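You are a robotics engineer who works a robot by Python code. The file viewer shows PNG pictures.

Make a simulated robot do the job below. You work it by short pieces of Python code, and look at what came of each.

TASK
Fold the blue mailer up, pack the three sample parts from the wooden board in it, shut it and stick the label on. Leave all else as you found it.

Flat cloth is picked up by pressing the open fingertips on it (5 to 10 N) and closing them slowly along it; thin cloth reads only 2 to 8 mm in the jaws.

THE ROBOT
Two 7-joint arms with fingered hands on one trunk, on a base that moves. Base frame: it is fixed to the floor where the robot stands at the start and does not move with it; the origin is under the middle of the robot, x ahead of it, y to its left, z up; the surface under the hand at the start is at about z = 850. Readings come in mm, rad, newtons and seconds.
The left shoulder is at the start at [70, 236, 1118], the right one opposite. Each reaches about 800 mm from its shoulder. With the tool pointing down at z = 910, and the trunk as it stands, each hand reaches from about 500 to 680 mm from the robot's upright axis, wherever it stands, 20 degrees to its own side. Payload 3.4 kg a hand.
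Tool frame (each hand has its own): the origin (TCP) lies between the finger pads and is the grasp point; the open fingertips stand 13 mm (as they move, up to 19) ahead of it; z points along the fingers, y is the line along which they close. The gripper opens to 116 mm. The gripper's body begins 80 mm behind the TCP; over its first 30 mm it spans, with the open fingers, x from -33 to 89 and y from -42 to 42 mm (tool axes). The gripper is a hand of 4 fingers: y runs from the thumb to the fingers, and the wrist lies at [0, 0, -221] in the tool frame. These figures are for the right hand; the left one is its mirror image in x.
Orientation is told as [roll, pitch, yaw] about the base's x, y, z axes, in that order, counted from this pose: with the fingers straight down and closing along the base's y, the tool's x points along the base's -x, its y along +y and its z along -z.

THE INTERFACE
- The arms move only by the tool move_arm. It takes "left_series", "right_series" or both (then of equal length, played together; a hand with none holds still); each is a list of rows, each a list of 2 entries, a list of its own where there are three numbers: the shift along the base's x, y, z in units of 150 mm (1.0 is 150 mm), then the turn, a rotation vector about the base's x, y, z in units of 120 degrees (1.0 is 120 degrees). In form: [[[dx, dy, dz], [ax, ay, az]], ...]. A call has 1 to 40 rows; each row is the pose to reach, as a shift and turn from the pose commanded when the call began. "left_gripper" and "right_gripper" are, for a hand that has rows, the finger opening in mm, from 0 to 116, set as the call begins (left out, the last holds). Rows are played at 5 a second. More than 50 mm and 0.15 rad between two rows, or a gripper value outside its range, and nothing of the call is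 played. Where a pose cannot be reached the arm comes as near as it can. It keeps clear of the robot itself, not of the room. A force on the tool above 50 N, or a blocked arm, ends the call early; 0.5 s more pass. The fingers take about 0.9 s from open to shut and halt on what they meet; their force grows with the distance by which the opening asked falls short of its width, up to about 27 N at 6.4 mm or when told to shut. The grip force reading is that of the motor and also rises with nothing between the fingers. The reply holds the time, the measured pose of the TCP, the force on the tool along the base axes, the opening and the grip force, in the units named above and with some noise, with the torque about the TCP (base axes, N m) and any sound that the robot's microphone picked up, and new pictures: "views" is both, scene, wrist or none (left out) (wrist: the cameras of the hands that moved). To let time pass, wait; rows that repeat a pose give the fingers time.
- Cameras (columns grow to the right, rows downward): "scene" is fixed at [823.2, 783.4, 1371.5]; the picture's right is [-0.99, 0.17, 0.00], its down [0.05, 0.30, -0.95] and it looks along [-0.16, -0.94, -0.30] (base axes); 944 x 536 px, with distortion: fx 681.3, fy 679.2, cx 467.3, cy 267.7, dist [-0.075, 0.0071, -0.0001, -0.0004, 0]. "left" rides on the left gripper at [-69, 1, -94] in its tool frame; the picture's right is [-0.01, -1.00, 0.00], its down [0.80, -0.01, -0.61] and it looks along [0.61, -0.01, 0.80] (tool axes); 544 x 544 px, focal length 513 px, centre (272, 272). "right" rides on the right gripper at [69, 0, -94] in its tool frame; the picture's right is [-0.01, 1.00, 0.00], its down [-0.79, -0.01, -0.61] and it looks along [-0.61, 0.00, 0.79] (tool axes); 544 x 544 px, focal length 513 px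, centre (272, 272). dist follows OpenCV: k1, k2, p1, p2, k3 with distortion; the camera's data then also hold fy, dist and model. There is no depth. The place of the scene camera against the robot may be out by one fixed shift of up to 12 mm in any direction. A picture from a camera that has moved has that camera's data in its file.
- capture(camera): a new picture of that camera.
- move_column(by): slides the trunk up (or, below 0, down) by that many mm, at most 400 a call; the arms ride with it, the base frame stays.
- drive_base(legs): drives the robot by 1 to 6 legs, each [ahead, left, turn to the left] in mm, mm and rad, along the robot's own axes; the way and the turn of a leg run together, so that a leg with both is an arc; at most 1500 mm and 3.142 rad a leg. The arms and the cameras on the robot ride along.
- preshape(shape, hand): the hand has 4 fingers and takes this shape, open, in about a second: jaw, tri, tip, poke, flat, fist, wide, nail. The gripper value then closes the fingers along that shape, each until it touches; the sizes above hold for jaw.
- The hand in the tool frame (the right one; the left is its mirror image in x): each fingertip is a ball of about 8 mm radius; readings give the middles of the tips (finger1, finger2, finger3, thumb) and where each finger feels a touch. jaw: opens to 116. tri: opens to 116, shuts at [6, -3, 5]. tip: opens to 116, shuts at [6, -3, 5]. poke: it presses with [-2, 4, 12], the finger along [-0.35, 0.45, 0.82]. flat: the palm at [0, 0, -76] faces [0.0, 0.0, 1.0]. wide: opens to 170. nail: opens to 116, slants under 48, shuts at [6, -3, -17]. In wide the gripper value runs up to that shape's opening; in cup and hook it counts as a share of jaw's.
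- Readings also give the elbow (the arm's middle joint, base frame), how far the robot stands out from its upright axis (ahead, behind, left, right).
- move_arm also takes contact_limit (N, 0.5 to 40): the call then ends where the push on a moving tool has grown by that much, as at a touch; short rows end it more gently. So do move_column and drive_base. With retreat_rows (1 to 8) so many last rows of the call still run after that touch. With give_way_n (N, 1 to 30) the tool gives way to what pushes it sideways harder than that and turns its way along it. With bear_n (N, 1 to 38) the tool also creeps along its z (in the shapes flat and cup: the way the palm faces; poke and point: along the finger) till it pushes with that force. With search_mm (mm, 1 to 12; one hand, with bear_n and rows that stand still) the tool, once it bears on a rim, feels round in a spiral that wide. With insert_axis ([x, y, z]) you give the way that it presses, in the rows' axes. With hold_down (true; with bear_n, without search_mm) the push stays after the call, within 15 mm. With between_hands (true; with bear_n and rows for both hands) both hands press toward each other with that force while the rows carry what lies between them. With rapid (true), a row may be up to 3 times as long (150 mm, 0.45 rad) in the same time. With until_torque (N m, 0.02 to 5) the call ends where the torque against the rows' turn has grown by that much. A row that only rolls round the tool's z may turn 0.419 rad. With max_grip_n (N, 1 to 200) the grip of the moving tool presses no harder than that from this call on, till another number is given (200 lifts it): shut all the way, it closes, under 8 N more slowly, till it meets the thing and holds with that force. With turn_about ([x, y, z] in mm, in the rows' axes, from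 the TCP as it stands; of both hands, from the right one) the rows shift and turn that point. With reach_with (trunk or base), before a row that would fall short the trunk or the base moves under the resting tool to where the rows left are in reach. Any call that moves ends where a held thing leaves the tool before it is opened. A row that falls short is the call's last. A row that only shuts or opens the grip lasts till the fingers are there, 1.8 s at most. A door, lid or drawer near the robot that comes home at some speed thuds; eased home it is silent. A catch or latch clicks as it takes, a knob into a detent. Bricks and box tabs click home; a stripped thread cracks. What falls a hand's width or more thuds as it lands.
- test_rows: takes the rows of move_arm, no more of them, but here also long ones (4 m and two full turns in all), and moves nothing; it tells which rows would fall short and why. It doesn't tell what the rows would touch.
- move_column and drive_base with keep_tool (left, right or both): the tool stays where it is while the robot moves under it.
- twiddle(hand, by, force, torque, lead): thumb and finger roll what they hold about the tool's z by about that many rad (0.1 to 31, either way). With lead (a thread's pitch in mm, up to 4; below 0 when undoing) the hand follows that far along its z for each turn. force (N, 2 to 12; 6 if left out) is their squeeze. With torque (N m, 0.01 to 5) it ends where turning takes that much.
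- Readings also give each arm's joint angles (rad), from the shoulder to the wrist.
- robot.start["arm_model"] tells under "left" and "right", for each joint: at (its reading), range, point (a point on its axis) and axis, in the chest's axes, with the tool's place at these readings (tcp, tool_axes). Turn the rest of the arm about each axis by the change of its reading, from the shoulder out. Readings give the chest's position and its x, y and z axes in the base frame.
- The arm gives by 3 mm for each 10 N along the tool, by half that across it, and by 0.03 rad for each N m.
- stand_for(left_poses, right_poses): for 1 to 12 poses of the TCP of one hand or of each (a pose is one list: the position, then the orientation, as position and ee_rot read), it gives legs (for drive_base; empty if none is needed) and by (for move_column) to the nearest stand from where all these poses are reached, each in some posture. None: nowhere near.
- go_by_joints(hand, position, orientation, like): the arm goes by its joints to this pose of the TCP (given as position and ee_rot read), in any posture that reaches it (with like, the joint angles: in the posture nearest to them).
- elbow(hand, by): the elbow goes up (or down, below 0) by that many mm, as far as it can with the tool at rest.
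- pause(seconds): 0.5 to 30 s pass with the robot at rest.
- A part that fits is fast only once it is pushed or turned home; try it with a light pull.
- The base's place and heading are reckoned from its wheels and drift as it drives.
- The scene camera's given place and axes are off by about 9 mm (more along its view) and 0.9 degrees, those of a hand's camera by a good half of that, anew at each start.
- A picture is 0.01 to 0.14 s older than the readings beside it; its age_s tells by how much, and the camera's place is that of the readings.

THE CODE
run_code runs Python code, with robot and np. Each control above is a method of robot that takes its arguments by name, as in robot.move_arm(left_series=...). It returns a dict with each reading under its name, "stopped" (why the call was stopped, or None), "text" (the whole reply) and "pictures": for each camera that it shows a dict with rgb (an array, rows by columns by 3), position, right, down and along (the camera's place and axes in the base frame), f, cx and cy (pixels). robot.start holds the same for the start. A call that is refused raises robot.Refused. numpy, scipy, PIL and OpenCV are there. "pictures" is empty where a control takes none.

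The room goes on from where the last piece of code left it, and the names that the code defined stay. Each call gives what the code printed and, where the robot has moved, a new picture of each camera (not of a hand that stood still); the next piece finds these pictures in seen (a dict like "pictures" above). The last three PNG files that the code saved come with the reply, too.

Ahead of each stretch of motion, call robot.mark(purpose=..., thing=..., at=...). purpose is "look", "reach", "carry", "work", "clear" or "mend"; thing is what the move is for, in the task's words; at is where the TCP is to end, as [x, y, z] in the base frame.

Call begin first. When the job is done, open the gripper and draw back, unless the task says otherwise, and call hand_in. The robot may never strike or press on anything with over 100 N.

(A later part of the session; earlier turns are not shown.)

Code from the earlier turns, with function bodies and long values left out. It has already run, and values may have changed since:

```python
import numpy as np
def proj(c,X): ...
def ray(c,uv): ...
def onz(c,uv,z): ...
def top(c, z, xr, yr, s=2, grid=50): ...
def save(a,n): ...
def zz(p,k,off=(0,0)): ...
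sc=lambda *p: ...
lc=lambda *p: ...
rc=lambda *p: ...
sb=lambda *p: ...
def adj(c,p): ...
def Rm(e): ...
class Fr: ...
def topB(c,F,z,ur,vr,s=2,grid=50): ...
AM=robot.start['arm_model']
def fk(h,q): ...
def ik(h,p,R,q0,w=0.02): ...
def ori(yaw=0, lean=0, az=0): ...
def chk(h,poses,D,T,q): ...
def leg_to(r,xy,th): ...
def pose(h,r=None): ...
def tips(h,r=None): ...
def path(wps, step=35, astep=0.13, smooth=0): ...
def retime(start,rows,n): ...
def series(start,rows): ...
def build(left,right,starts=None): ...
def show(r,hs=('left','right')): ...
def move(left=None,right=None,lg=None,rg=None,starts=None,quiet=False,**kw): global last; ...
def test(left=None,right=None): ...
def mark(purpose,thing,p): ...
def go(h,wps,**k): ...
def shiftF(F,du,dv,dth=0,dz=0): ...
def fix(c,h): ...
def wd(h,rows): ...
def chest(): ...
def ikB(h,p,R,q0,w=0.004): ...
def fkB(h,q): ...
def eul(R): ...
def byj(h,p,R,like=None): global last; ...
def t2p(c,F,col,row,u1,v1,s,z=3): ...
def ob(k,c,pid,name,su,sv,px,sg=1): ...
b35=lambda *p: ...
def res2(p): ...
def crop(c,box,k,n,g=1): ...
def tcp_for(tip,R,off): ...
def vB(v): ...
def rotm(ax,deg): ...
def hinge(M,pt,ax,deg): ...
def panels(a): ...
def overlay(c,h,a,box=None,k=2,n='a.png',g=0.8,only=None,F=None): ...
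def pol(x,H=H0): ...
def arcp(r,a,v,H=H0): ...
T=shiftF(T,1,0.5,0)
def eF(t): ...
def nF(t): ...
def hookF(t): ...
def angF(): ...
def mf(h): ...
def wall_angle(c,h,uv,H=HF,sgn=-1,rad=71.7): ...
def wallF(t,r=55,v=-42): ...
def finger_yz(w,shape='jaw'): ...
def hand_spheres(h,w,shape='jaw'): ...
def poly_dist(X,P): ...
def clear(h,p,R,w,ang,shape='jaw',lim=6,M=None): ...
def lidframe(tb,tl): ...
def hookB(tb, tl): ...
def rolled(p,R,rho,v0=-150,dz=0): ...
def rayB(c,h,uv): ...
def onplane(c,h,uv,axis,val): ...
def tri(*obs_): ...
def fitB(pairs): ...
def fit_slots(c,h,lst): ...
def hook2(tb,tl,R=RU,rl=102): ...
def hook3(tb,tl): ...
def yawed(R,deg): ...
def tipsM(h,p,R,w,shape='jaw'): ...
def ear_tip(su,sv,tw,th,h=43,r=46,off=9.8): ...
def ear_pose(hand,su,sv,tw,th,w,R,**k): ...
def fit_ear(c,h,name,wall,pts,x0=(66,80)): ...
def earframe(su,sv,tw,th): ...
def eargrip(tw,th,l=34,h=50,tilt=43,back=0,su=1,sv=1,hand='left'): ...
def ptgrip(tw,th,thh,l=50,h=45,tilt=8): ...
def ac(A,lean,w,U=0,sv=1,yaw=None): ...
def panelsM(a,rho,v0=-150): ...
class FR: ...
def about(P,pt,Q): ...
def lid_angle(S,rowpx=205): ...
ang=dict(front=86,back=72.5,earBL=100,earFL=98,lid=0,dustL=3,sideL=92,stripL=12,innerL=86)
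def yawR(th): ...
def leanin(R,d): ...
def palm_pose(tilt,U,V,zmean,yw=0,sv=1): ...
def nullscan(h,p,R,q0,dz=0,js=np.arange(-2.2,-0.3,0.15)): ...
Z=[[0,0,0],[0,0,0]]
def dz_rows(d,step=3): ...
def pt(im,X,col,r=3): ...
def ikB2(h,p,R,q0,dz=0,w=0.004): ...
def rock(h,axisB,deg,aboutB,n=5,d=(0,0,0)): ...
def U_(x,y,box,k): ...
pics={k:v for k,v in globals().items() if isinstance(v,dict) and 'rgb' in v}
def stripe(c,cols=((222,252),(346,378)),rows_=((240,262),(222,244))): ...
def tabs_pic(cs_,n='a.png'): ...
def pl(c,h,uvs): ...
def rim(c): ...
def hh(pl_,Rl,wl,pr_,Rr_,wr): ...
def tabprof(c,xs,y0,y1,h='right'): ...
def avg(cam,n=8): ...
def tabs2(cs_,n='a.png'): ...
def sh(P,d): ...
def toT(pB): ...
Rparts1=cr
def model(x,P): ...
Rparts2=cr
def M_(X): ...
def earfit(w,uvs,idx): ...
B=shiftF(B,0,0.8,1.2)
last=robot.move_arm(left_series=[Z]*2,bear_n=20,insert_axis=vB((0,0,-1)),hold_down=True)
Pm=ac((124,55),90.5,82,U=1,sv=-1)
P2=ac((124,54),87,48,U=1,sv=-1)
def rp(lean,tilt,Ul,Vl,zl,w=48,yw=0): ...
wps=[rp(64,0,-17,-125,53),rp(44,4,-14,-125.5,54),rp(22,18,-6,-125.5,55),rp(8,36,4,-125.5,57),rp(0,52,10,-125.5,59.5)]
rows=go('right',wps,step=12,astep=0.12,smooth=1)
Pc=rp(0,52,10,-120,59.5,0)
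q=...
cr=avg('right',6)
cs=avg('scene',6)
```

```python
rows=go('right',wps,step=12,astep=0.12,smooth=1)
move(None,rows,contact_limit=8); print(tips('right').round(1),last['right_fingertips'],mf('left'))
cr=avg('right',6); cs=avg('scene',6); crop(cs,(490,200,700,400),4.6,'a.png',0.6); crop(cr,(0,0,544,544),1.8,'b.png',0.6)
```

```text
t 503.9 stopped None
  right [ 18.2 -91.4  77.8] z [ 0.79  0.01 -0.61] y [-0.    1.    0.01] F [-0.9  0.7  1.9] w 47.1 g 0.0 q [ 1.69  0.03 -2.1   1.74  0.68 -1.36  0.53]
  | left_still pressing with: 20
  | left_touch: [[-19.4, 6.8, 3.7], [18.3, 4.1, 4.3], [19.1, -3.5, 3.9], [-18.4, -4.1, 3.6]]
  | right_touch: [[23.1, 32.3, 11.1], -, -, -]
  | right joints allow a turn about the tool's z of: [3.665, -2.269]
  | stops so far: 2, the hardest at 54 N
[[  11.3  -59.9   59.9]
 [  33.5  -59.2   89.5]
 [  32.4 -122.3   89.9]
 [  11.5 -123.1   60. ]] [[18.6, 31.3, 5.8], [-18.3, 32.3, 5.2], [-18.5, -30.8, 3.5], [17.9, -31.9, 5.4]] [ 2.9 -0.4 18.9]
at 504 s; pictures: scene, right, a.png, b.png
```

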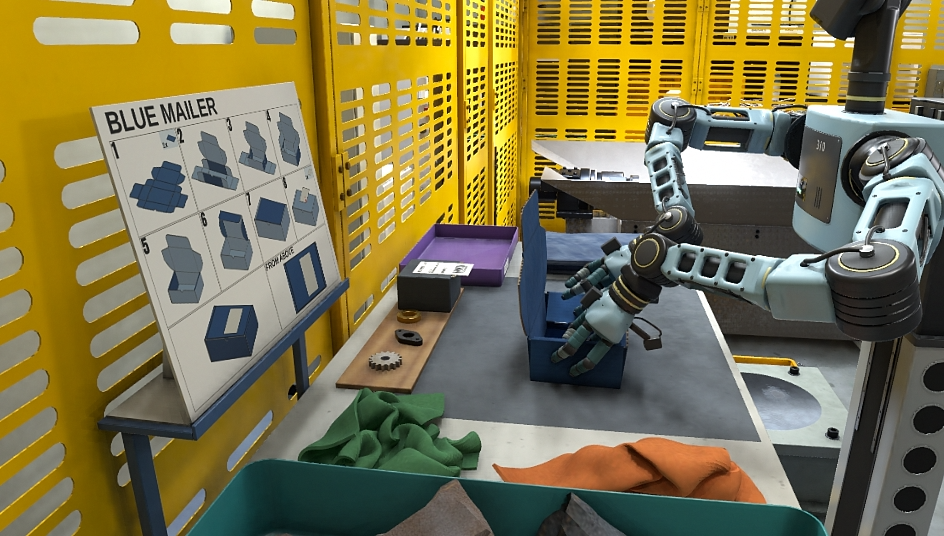

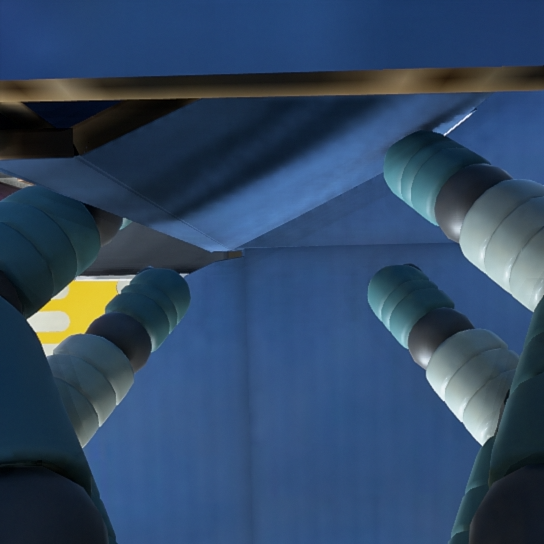

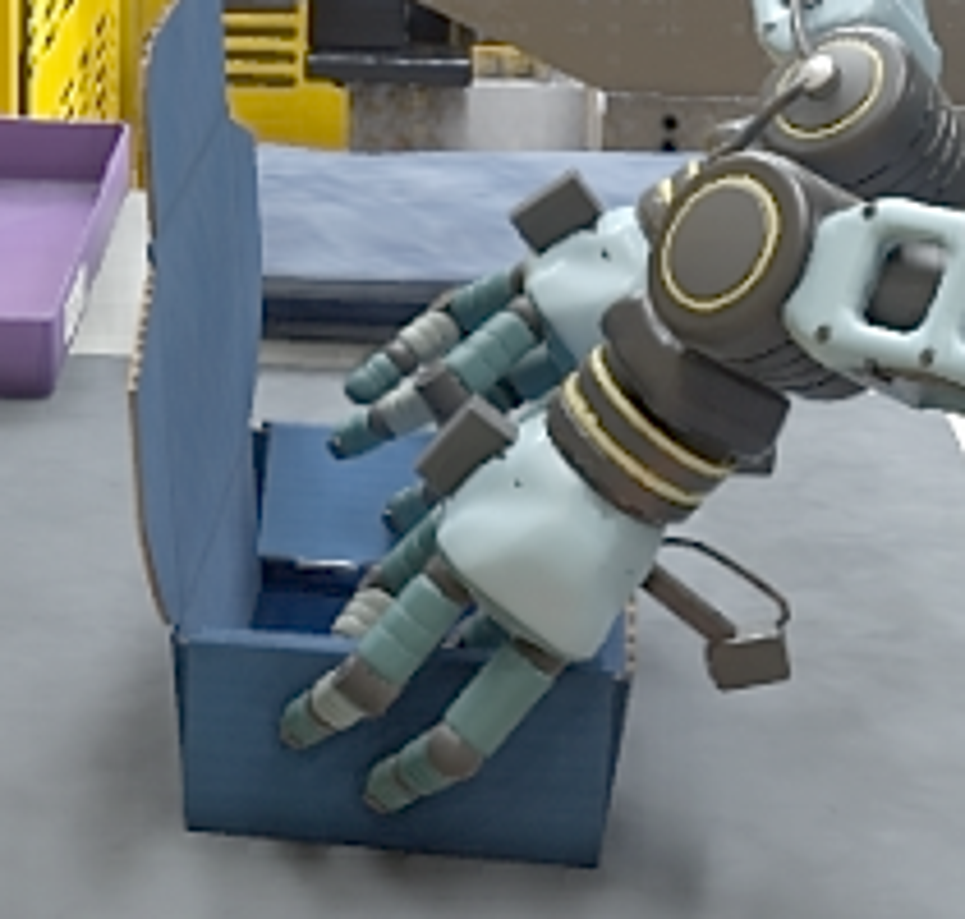

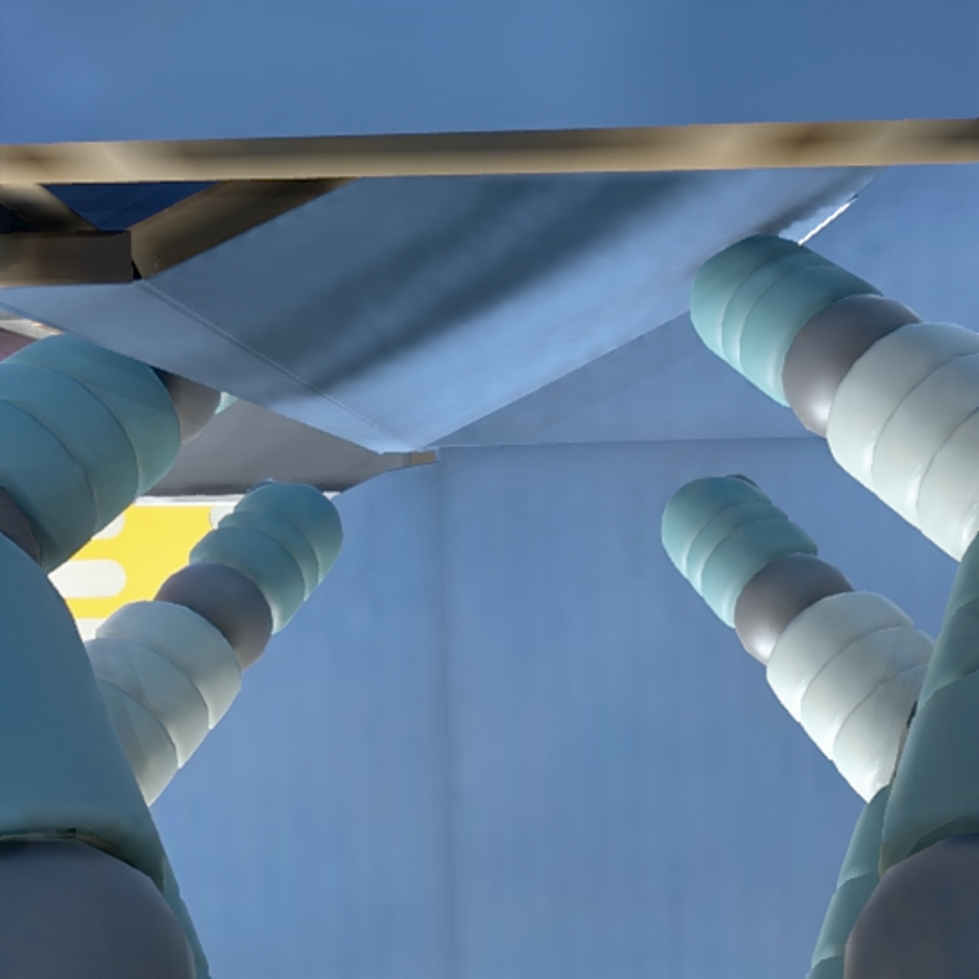

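```python
cr=avg('right',24); crop(cr,(0,60,280,280),3.6,'a.png',0.5)
o,d=rayB(cr,'right',[(272,272)]); print(o,d)
k=1.8
for nm,uv,U in [('inner hinge front',(132,256),-69),('inner hinge back top',(408,452),69),('outer hinge back top',(383,453),69),('free corner back',(873,180),66),('ear a',(95,232),-60),('lid left crease',(441,447),77)]:
    print(nm,onplane(cr,'right',[(np.array(uv)+.5)/k-.5],0,U).round(1))
print('thick',2.2*513/(48/1.8))
```

```text
[-105.15456425  -92.39646241   83.81914662] [[ 0.99999471 -0.00325005 -0.00010506]]
inner hinge front [[ -69.  -106.3   74.4]]
inner hinge back top [[  69.  -108.3   76.3]]
outer hinge back top [[  69.  -113.    76.4]]
free corner back [[ 66.  -20.9  27.9]]
ear a [[ -60.  -111.6   70.8]]
lid left crease [[  77.  -102.5   75.1]]
thick 42.32250000000001
at 504 s; pictures: a.png
```

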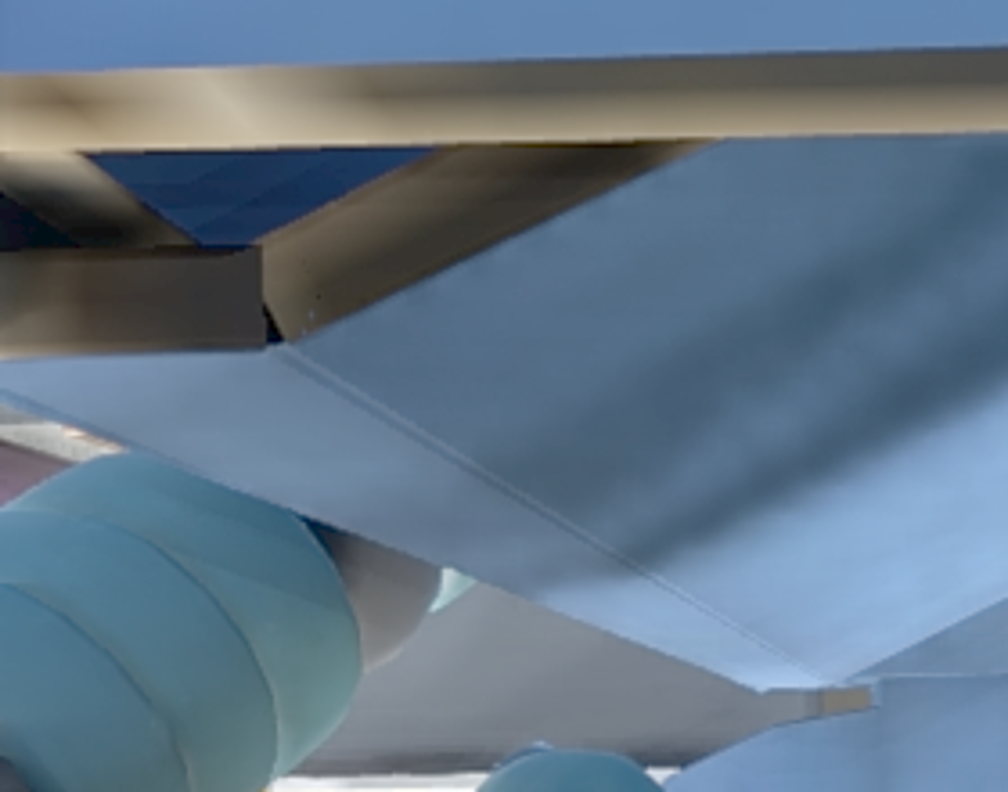

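```python
Pa=rp(0,46,3,-127.5,34); Pb=(np.array([Pa[0][0],-110.0,Pa[0][2]-5]),Pa[1])
print(Pa[0],Pb[0],clear('right',*Pa,48,dict(ang,sideR=90,stripR=90,innerR=48,earFR=89,earBR=89,front=86,back=86),lim=8))
print(robot.test_rows(**build(None,go('right',[Pa,Pb,sh(Pb,(0,0,-30))])))['text'].split('\n')[0])
mark('work','blue mailer: shut the right inner wall',Pb[0])
move(None,go('right',[Pa],step=9),contact_limit=8); print(tips('right').round(1))
cr=avg('right',6); cs=avg('scene',6); crop(cs,(490,200,700,400),4.6,'a.png',0.6)
```

```text
[ 12.60181004 -95.5         51.14074806] [  12.60181004 -110.           46.14074806] {'f1t/innerR': -3.3, 'f1l/innerR': 1.7, 'thp/sideR': 3.2, 'thp/stripR': 3.5, 'f3t/sideR': 6.0, 'tht/sideR': 6.0, 'thp/innerR': 6.4, 'body/sideR': 8.0}
every row is in reach
t 505.4 stopped None
  right [ 13.6 -96.5  50.2] z [ 0.72 -0.   -0.69] y [-0.  1. -0.] F [-0.2  0.7  1.8] w 47.7 g 0.1 q [ 1.66  0.04 -2.1   1.7   0.76 -1.3   0.48]
  | left_still pressing with: 20
  | left_touch: [[-18.7, 5.5, 2.4], [19.5, 5.5, 3.9], [18.7, -4.2, 3.9], [-17.7, -4.4, 3.3]]
  | right_touch: [[21.0, 28.1, 6.7], -, -, -]
  | right joints allow a turn about the tool's z of: [3.665, -2.618]
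  | stops so far: 2, the hardest at 54 N
[[   4.5  -63.7   32.6]
 [  30.   -64.1   59.7]
 [  29.  -127.2   61.2]
 [   5.1 -128.5   33.7]]
at 505 s; pictures: scene, right, a.png
```

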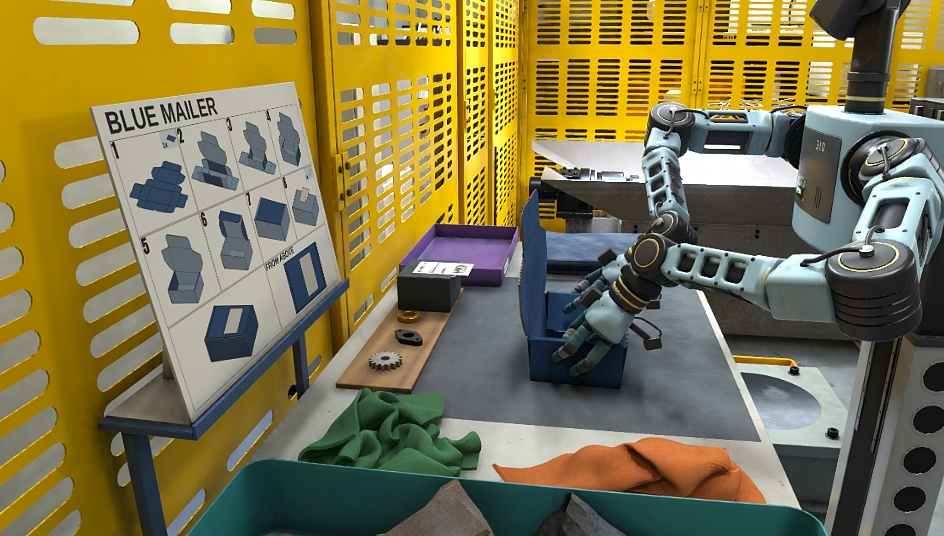

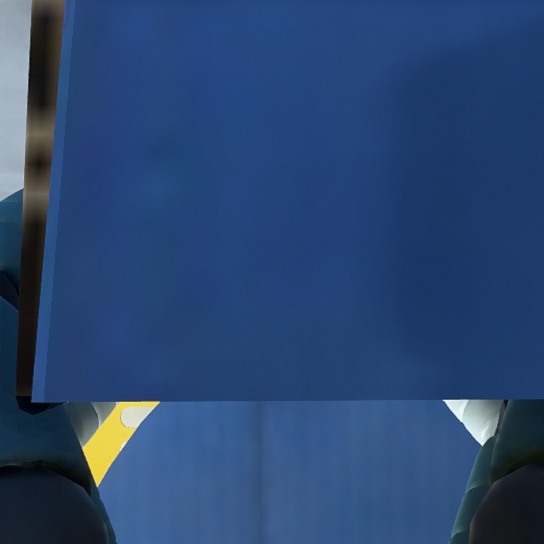

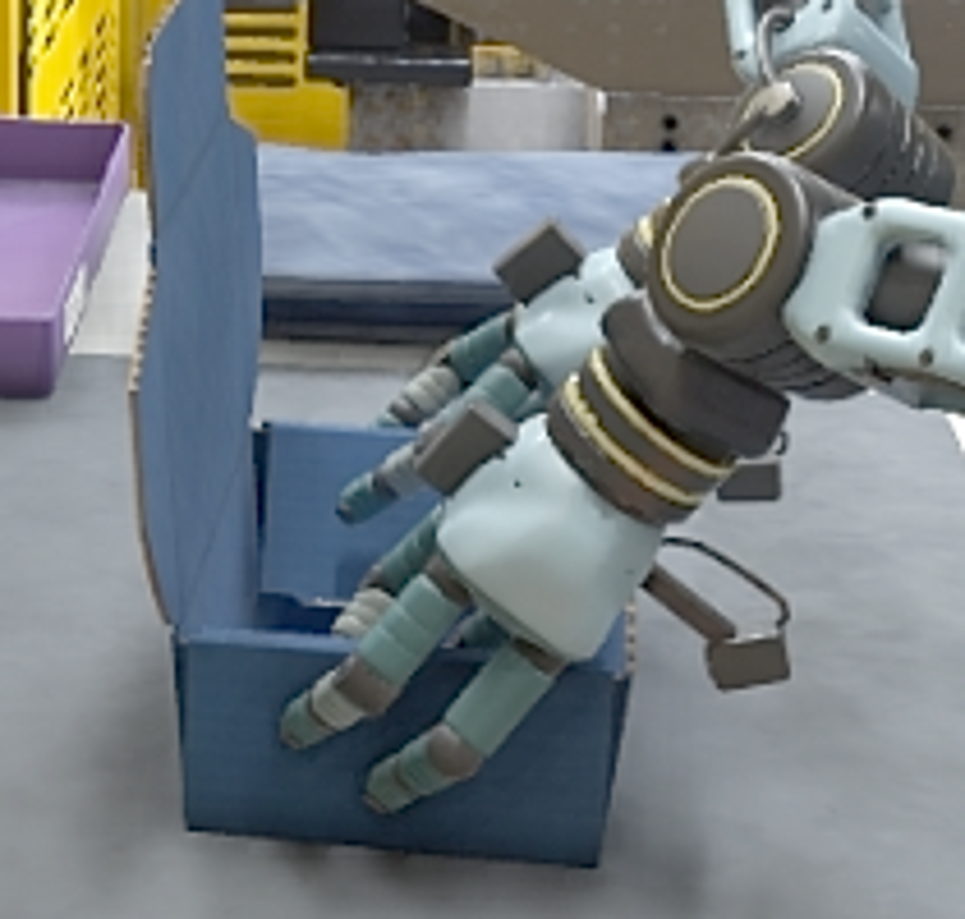

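```python
rows=go('right',[Pb],step=4)
move(None,rows+[rows[-1]]*4,rg=0,max_grip_n=7.9); print(tips('right').round(1),last['right_fingertips'])
cs=avg('scene',6); crop(cs,(490,200,700,400),4.6,'a.png',0.6)
```

```text
t 507.6 stopped None
  right [  12.6 -110.3   45.8] z [ 0.72 -0.   -0.7 ] y [ 0.  1. -0.] F [ 0.9 -3.1  0.7] w 17.0 g 7.6 q [ 1.66  0.08 -2.12  1.75  0.74 -1.29  0.48]
  | left_mean force: [1.32, 0.05, 18.88]
  | left_still pressing with: 20
  | left_touch: [[-19.1, 6.0, 3.2], [19.3, 5.1, 3.9], [18.4, -3.8, 3.8], [-18.1, -3.6, 3.6]]
  | right_mean force: [0.52, 0.48, 1.45]
  | right_touch: [[21.1, 29.3, 7.1], [-15.6, 16.1, 7.3], [-19.4, -5.2, 4.5], [17.9, -4.1, 4.6]]
  | right joints allow a turn about the tool's z of: [3.665, -2.618]
  | stops so far: 2, the hardest at 54 N
[[   2.9  -74.1   28.8]
 [  29.1  -88.5   56.2]
 [  29.  -121.2   57.2]
 [   3.9 -120.5   29.5]] [[18.9, 36.3, 4.7], [-19.0, 21.8, 4.5], [-19.6, -10.9, 3.9], [17.7, -10.1, 5.2]]
at 508 s; pictures: scene, right, a.png
```

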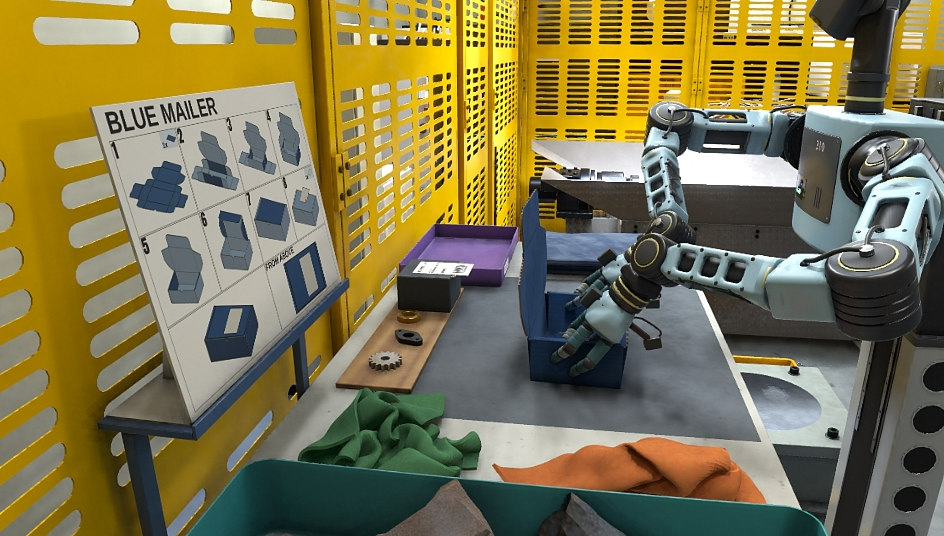

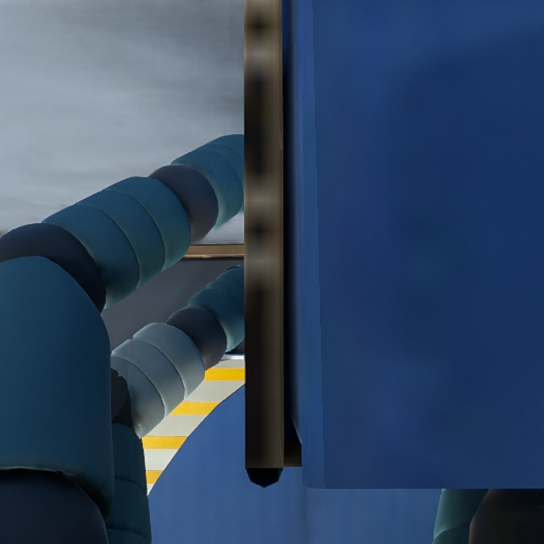

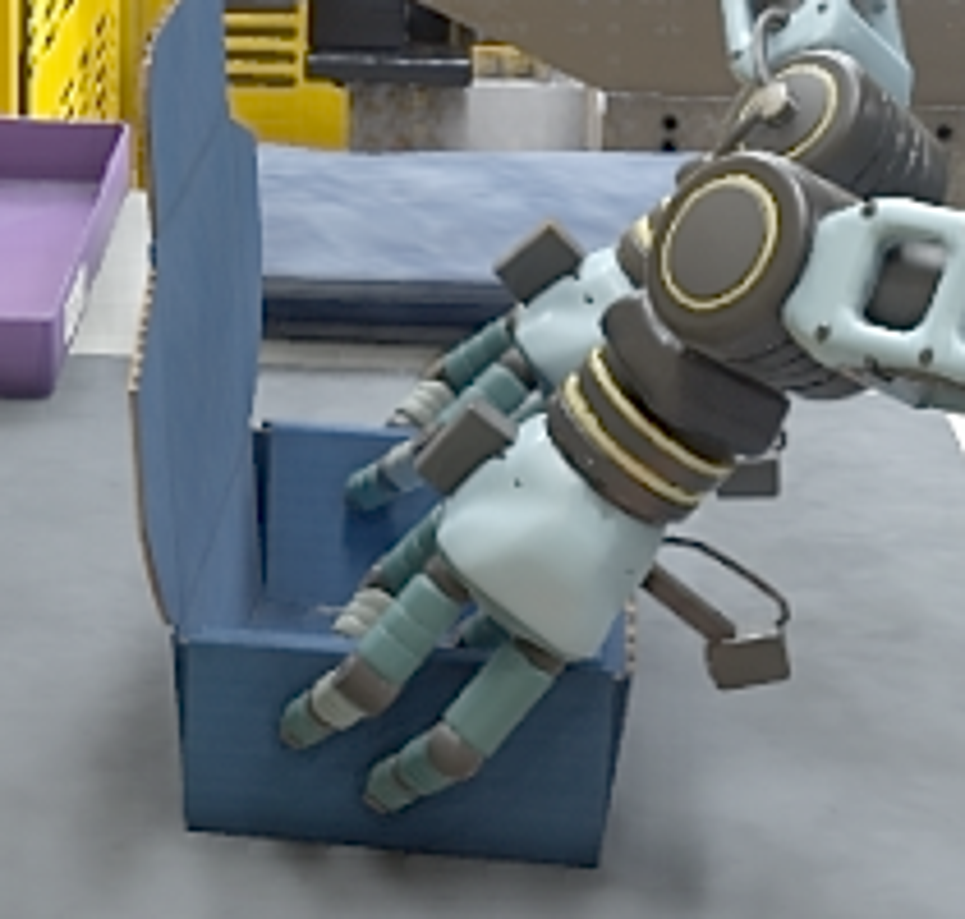

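```python
last=robot.move_arm(right_series=[Z]*6,right_gripper=0,max_grip_n=200); show(last); print(tips('right').round(1),last['right_fingertips'])
cs=avg('scene',12); crop(cs,(520,260,660,400),6.5,'a.png',0.6)
```

```text
t 509.1 stopped None
  left [ 14. 111.  42.] z [ 0.59 -0.03 -0.81] y [-0.03 -1.    0.02] F [ 0.9  5.3 18. ] w 7.4 g 27.6 q [ 0.87  1.11 -1.2   2.03 -2.45  1.04  2.53]
  right [  12.5 -114.    44.9] z [ 0.72 -0.01 -0.7 ] y [ 0.    1.   -0.01] F [-0.8 -9.5 -1.2] w 11.8 g 27.4 q [ 1.66  0.08 -2.12  1.75  0.74 -1.29  0.48]
  | left_mean force: [2.2, 3.97, 18.65]
  | left_still pressing with: 20
  | left_touch: [[-19.5, 4.4, 3.3], [19.5, 4.8, 4.1], [19.9, -5.0, 4.4], [-18.0, -3.9, 3.2]]
  | right_mean force: [-3.63, -8.18, 0.35]
  | right_touch: [[18.6, 8.8, 1.1], [-18.6, 10.4, 2.7], [-19.4, 0.6, 2.2], [18.0, -0.5, 2.5]]
  | right joints allow a turn about the tool's z of: [3.665, -2.618]
  | stops so far: 2, the hardest at 54 N
[[  -0.2  -99.2   30.2]
 [  27.   -99.1   57. ]
 [  26.4 -118.2   56.7]
 [   1.4 -118.2   31.2]] [[19.3, 15.0, 1.0], [-18.8, 14.8, 1.8], [-18.1, -4.3, 1.7], [17.6, -4.0, 1.6]]
at 509 s; pictures: scene, a.png
```

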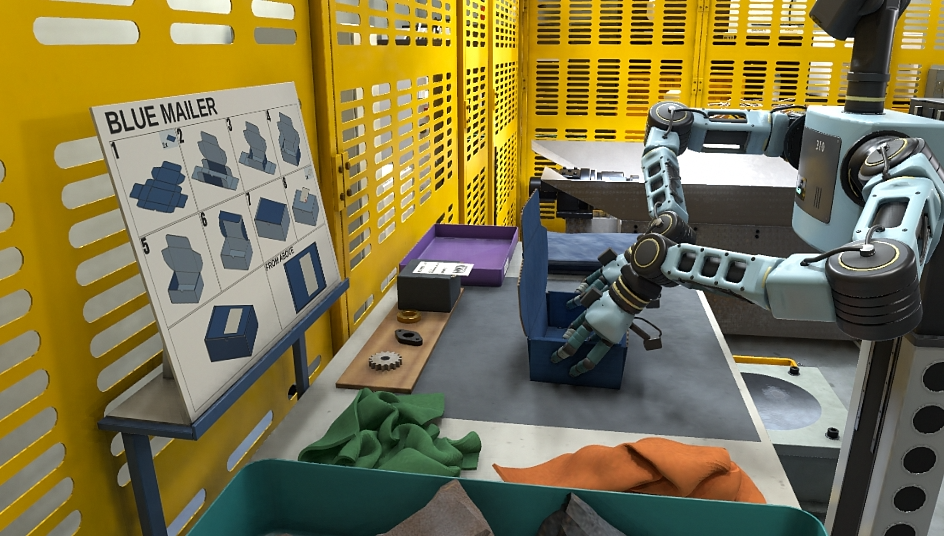

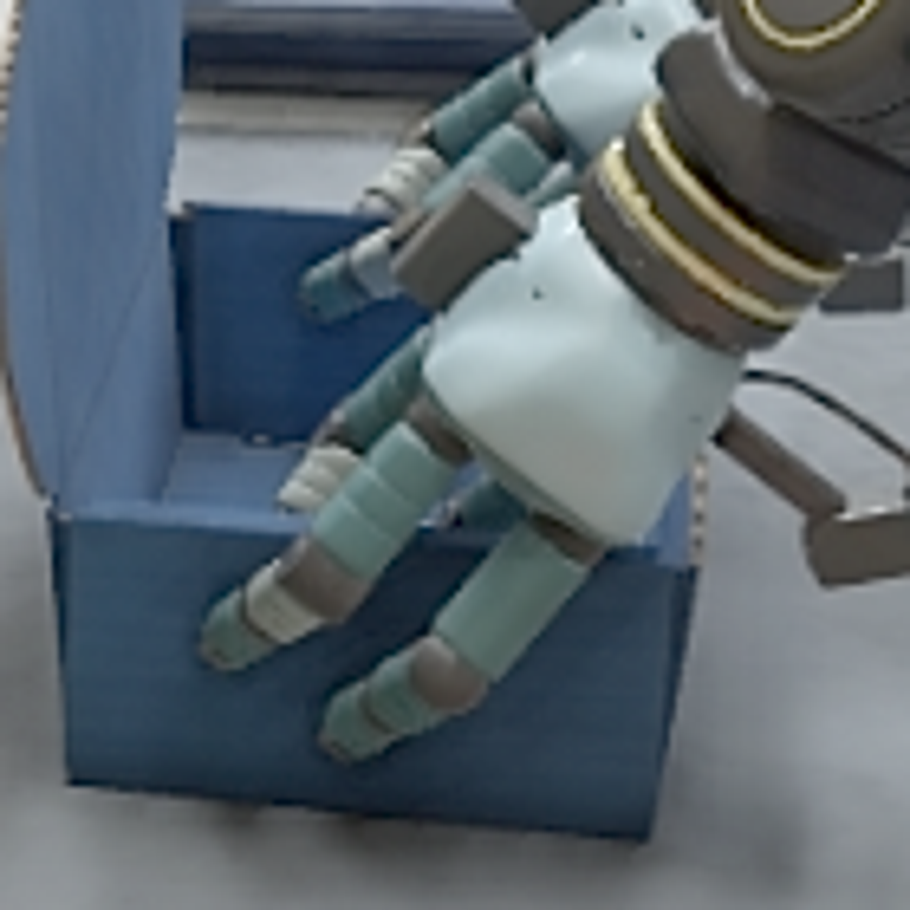

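```python
mark('work','blue mailer: press the right wall top down',pose('right')[0]-[0,0,10])
r_=dz_rows((0,-2,-21),3.5)
last=robot.move_arm(right_series=r_+[r_[-1]]*2,right_gripper=0,max_grip_n=10); show(last); print(tips('right').round(1),np.array(last['right_torque'])@B.R)
cs=avg('scene',12); crop(cs,(520,260,660,400),6.5,'a.png',0.6)
```

```text
t 511.0 stopped None
  left [ 13.9 110.8  42. ] z [ 0.59 -0.03 -0.8 ] y [-0.03 -1.    0.02] F [ 4.6  4.6 18.2] w 7.4 g 26.7 q [ 0.87  1.11 -1.2   2.03 -2.45  1.04  2.53]
  right [  12.1 -114.6   32.9] z [ 0.71  0.   -0.7 ] y [-0.  1. -0.] F [ 1.2 -8.6 24.8] w 12.8 g 10.0 q [ 1.63  0.08 -2.13  1.73  0.72 -1.27  0.48]
  | left_mean force: [6.01, 3.45, 17.94]
  | left_still pressing with: 20
  | left_touch: [[-19.6, 5.7, 3.0], [19.2, 5.1, 4.0], [19.7, -3.3, 3.7], [-17.9, -3.7, 3.2]]
  | right_mean force: [-2.35, -9.58, 24.07]
  | right_touch: [-, [-19.8, 9.7, 2.1], [-18.6, -0.8, 2.1], [17.9, -0.3, 1.8]]
  | right joints allow a turn about the tool's z of: [3.665, -3.84]
  | heard: click, click
  | stops so far: 2, the hardest at 54 N
[[   1.3  -93.5   17.4]
 [  26.7  -99.6   45.2]
 [  27.8 -119.8   44.9]
 [   0.4 -119.5   19.1]] [0.02169968 0.73792217 0.17      ]
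at 511 s; pictures: scene, right, a.png
```

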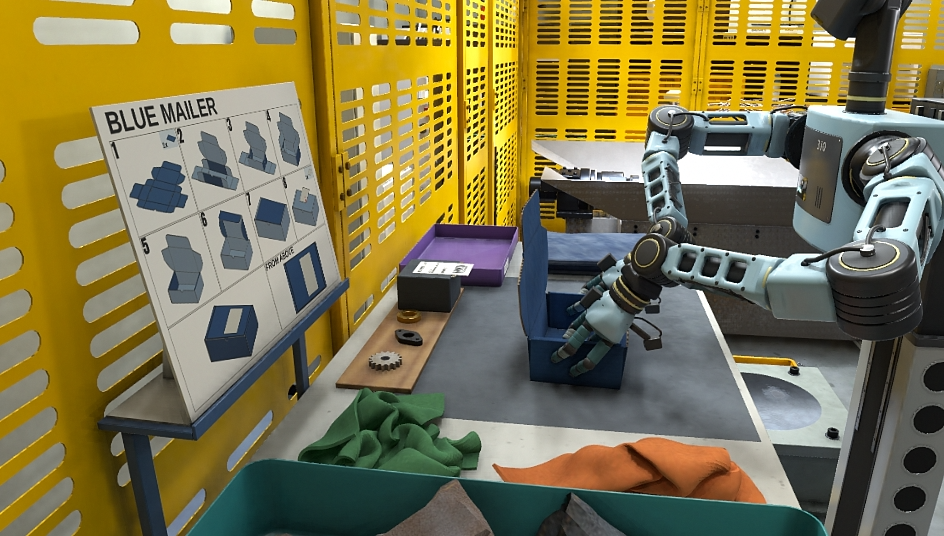

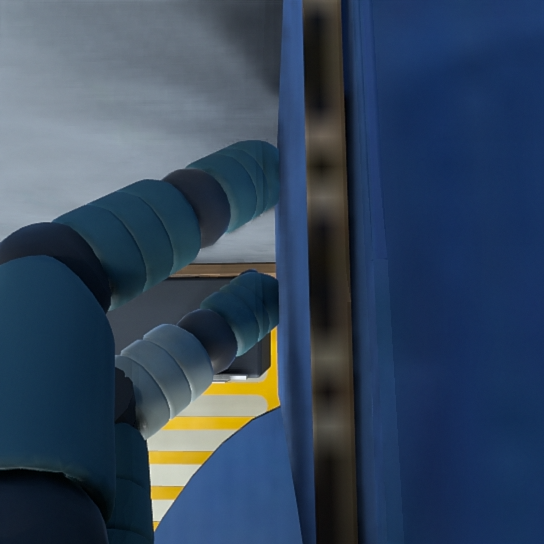

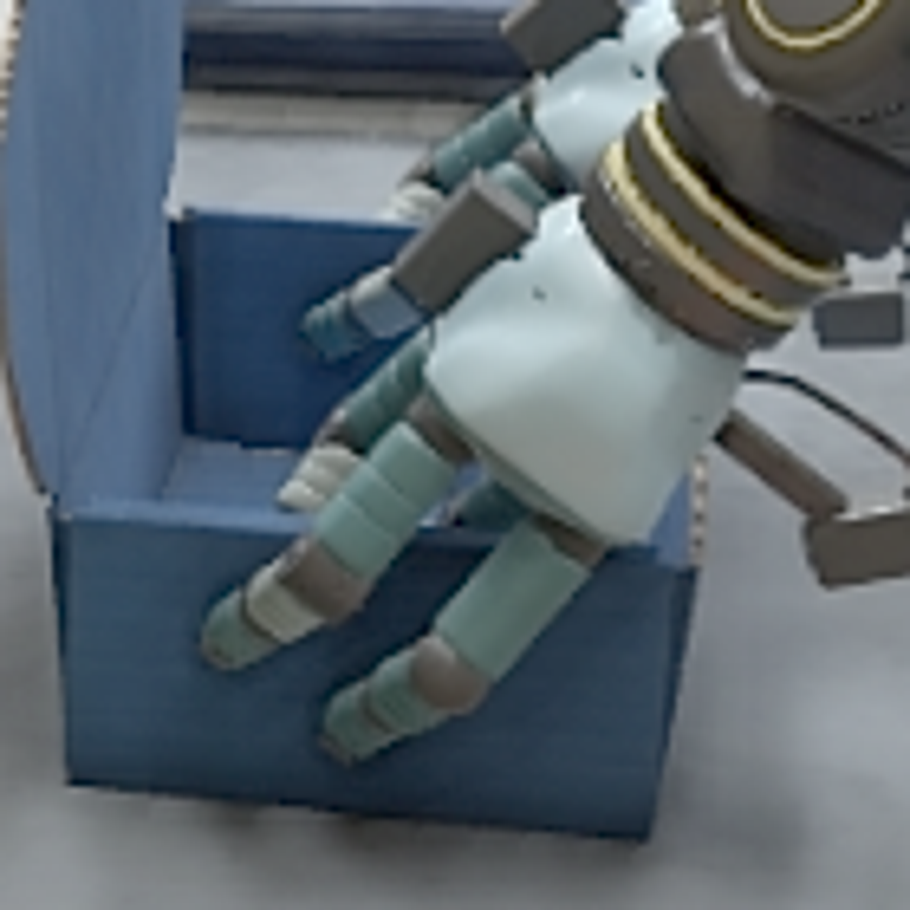

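```python
cs=avg('scene',24)
crop(cs,(325,245,495,400),6,'a.png',0.7)
crop(cs,(700,230,944,536),3.3,'b.png',0.6)
crop(pics['L0'],(0,0,544,544),1.8,'c.png',0.7)
print('B in T',toT((0,0,0)),np.degrees(B.th-T.th),'axis',T.b([-71.6,-211.5,850.3]),'heading',np.degrees(-0.34-T.th),'start axis',T.b([0,0,850.3]))
c,A=chest(); print([T.b(c+A@np.array(AM[h]['point'][1])).round() for h in ('left','right')])
```

```text
B in T [124.31615104 125.3015942    0.        ] -3.365678120731353 axis [-382.08523505   -6.10141126    0.        ] heading 0.29872299503705163 start axis [-386.28053877  217.15003761    0.        ]
[array([-319.,  234.,  349.]), array([-317., -238.,  349.])]
at 511 s; pictures: a.png, b.png, c.png
```

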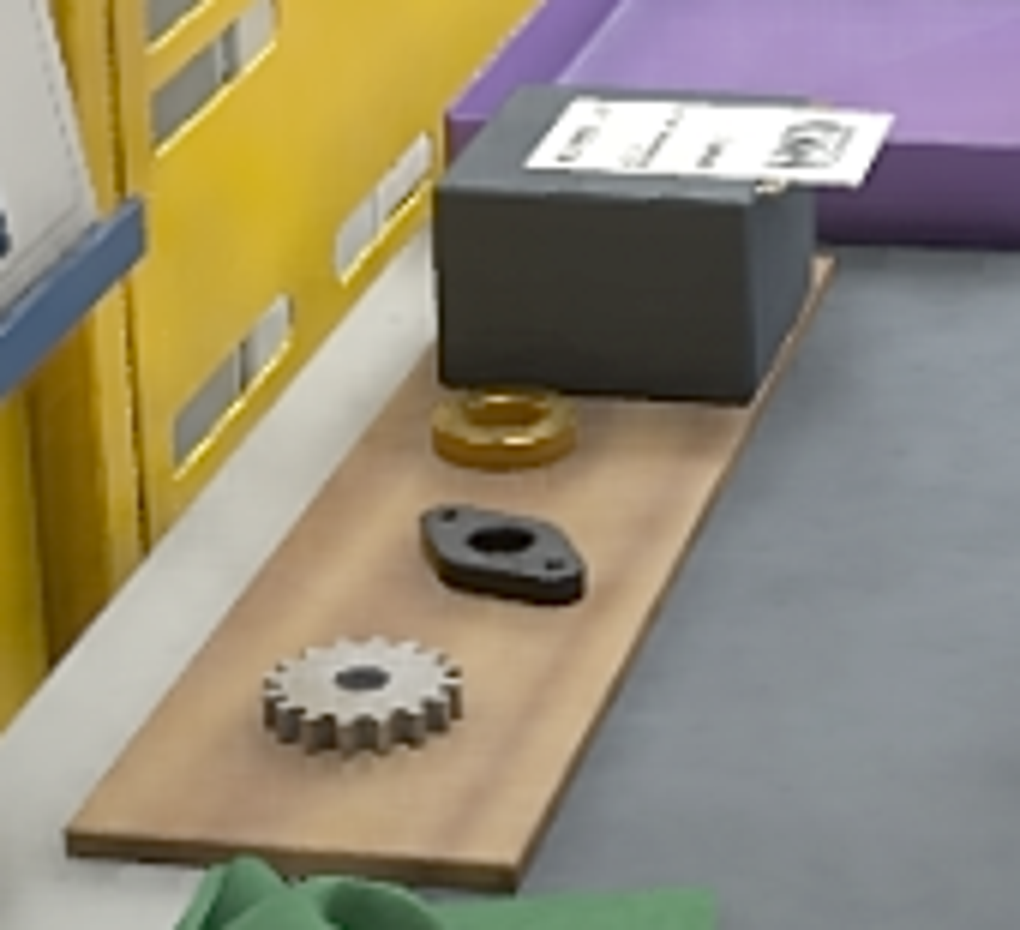

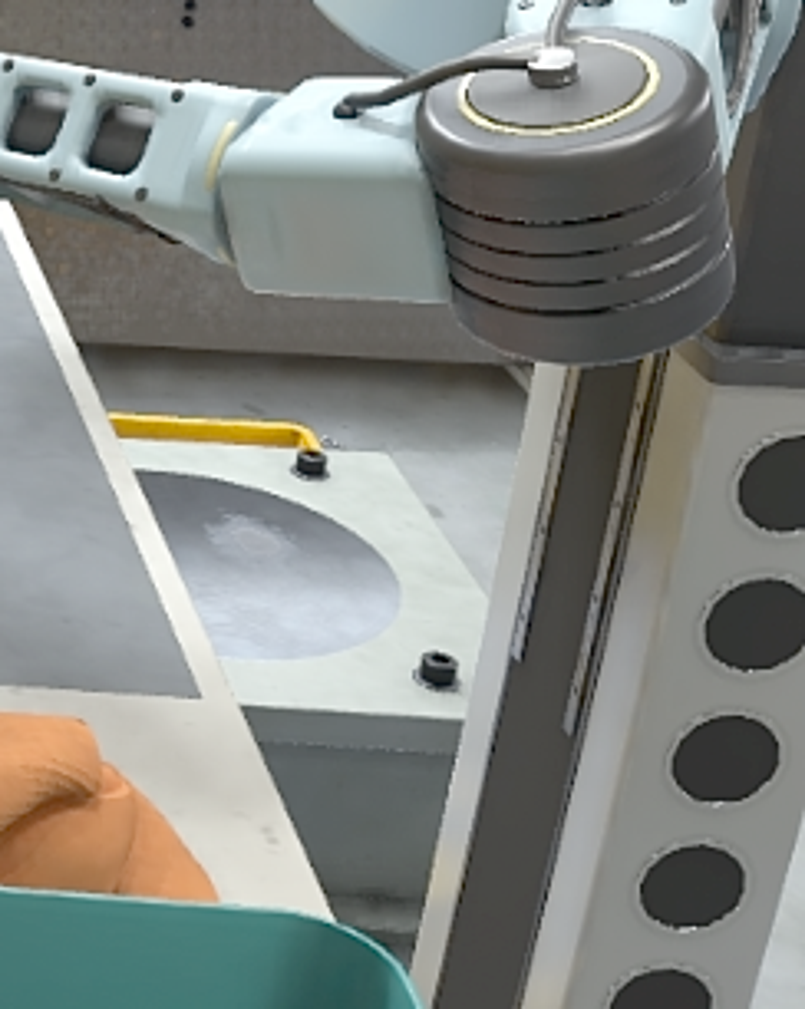

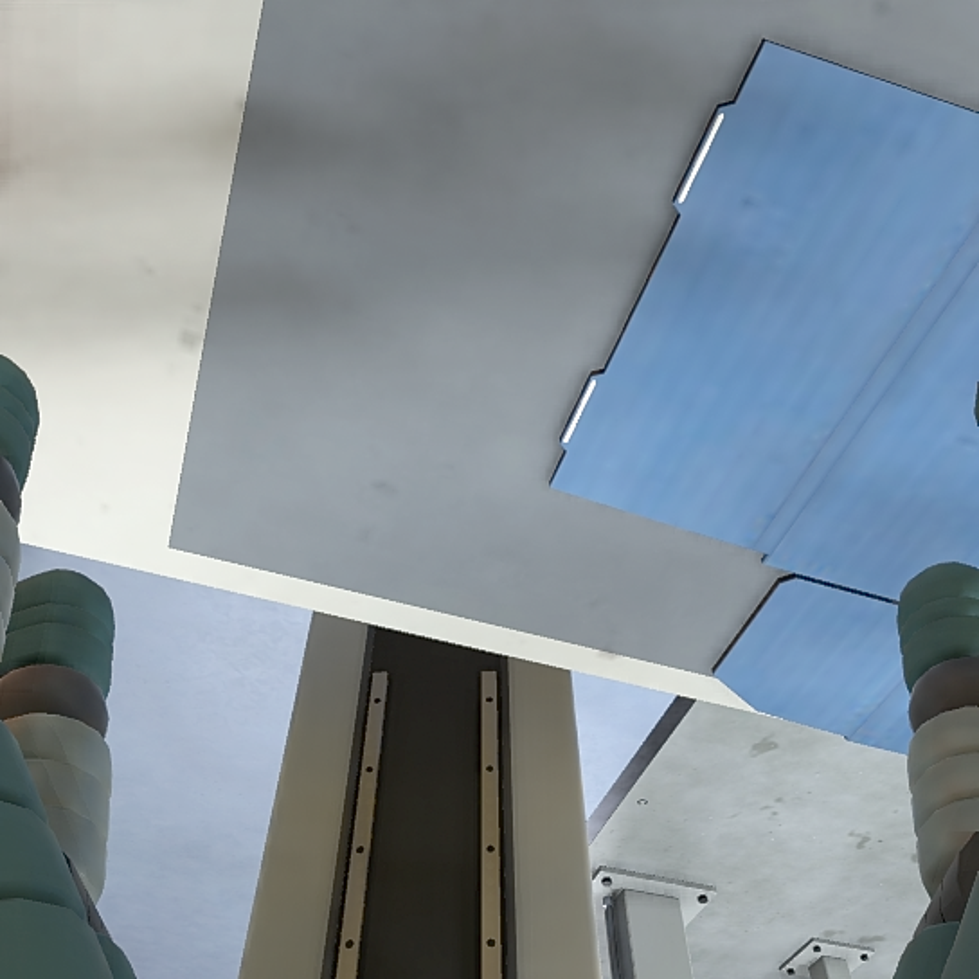

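```python
Bkeep=B; B=T   # measure in the table frame
bx=(700,230); k=3.3
for nm,xy,Vs in [('far front edge',(535,365),(-66,-86)),('far front edge low',(415,975),(-66,-86)),('near rail edge',(670,355),(34,54)),('near corner',(712,390),(54,74)),('near corner low',(575,1000),(54,74))]:
    print(nm,[onplane(cs,'scene',[U_(*xy,bx,k)],1,v)[0].round() for v in Vs])
print('table edge',onplane(cs,'scene',[U_(8,200,bx,k),U_(330,915,bx,k)],2,0).round())
for z in (-850,-600,-450): print('floor thing',z,onplane(cs,'scene',[U_(470,718,bx,k),U_(250,708,bx,k),U_(387,452,bx,k)],2,z).round().tolist())
ba=(325,245); ka=6; R2k=1.8
def r2(x,y): return ((x+.5)/R2k-.5,(y+.5)/R2k-.5)
print('board',onplane(cs,'scene',[U_(*p,ba,ka) for p in ((66,830),(520,870),(835,258))],2,10).round(1))
print('board bottom',onplane(cs,'scene',[U_(*p,ba,ka) for p in ((66,854),(515,893))],2,0).round(1))
print('gear',tri((cs,'scene',U_(362,679,ba,ka)),(Rparts2,'right',r2(611,528))))
print('flange',tri((cs,'scene',U_(498,539,ba,ka)),(Rparts2,'right',r2(559,631)),(Rparts1,'right',r2(610,575))))
print('ring',tri((cs,'scene',U_(505,408,ba,ka)),(Rparts2,'right',r2(503,797))))
print('block corner',tri((cs,'scene',U_(748,203,ba,ka)),(Rparts1,'right',r2(648,757)),(Rparts2,'right',r2(600,863))))
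print('block foot',tri((cs,'scene',U_(750,403,ba,ka)),(Rparts1,'right',r2(499,714)),(Rparts2,'right',r2(432,808))))
B=Bkeep
crop(Rparts2,(230,240,380,520),3.5,'a.png',0.7); crop(Rparts1,(200,230,400,544),3.2,'b.png',0.7)
```

```text
far front edge [array([-427.,  -66.,  -24.]), array([-435.,  -86.,  -32.])]
far front edge low [array([-431.,  -66., -466.]), array([-440.,  -86., -481.])]
near rail edge [array([-454.,   34.,   28.]), array([-444.,   54.,   36.])]
near corner [array([-470.,   54.,   17.]), array([-460.,   74.,   26.])]
near corner low [array([-475.,   54., -385.]), array([-464.,   74., -370.])]
table edge [[-144. -250.    0.]
 [-144.  518.    0.]]
floor thing -850 [[-848.0, -1029.0, -850.0], [-610.0, -1020.0, -850.0], [-961.0, -1706.0, -850.0]]
floor thing -600 [[-669.0, -616.0, -600.0], [-474.0, -609.0, -600.0], [-761.0, -1170.0, -600.0]]
floor thing -450 [[-562.0, -368.0, -450.0], [-393.0, -362.0, -450.0], [-641.0, -848.0, -450.0]]
board [[ 507.4  314.1   10. ]
 [ 382.4  316.1   10. ]
 [ 382.3 -161.7   10. ]]
board bottom [[509.9 309.2   0. ]
 [385.4 310.6   0. ]]
gear (array([449.1, 230.7,  19.3]), [0.2, 0.1])
flange (array([434.9, 128.4,  16.8]), [2.4, 1.2, 1.8])
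ring (array([456.6,  34.4,  20.6]), [2.9, 0.7])
block corner (array([384.8, -15.2,  80.2]), [1.2, 2.2, 1.9])
block foot (array([386.2, -17.2,   8.7]), [0.4, 1.5, 1.4])
at 511 s; pictures: a.png, b.png
```

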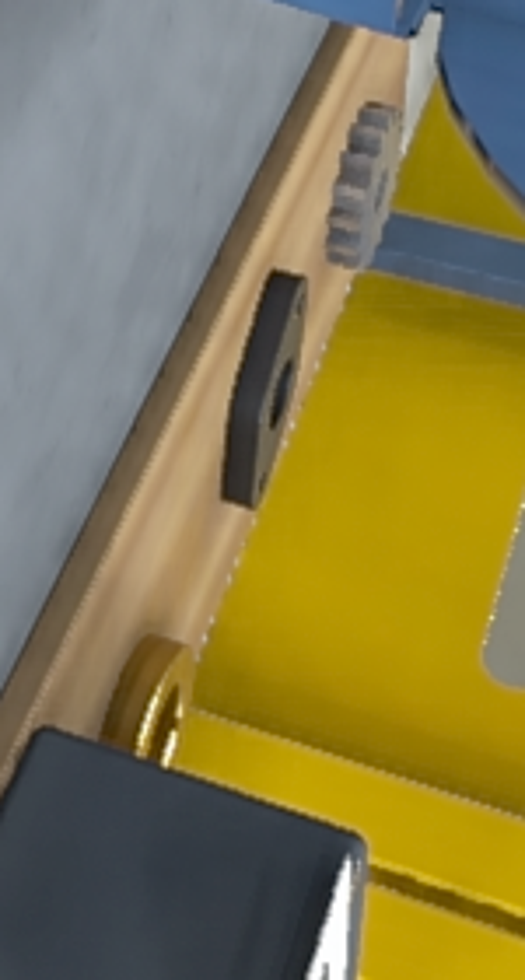

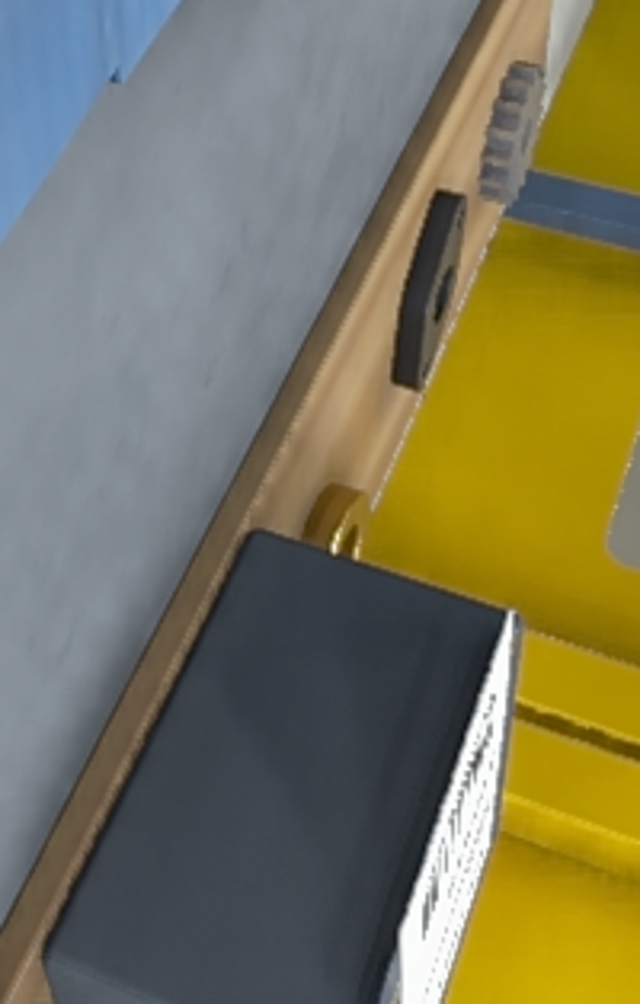

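```python
Bkeep=B; B=T
fl=onplane(cs,'scene',[U_(448,514,ba,ka),U_(555,566,ba,ka),U_(498,539,ba,ka)],2,17.5); print('flange holes',fl.round(1),np.degrees(np.arctan2(*(fl[1]-fl[0])[[1,0]])))
print('label',onplane(cs,'scene',[U_(*p,ba,ka) for p in ((525,166),(575,98),(895,116),(858,185))],2,81).round(1))
print('block',onplane(cs,'scene',[U_(*p,ba,ka) for p in ((436,188),(517,87),(812,98),(748,203))],2,80.2).round(1))
B=Bkeep
print({k_:np.round(v,1).tolist() if k_=='point' else None for k_,v in AM['left'].items()})
pts=np.array(AM['left']['point']); print(np.linalg.norm(pts[3]-pts[1]),np.linalg.norm(pts[5]-pts[3]))
```

```text
flange holes [[457.  108.6  17.5]
 [414.8 141.9  17.5]
 [436.8 124.9  17.5]] 141.6807414543438
label [[ 468.   -42.8   81. ]
 [ 469.  -120.5   81. ]
 [ 352.4 -116.5   81. ]
 [ 352.7  -39.8   81. ]]
block [[ 492.6  -18.    80.2]
 [ 493.5 -132.8   80.2]
 [ 385.5 -135.5   80.2]
 [ 386.   -18.4   80.2]]
{'at': None, 'range': None, 'point': [[67.6, 170.9, 0.0], [67.6, 237.8, -0.1], [149.0, 246.8, -4.7], [342.5, 240.7, -6.3], [381.6, 152.0, 23.2], [404.0, -42.3, 89.0], [404.2, -42.4, 34.0]], 'axis': None, 'slides': None, 'tcp': None, 'tool_axes': None}
274.98519960172405 304.8825019577214
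at 511 s; pictures: none, as the robot has not moved
```

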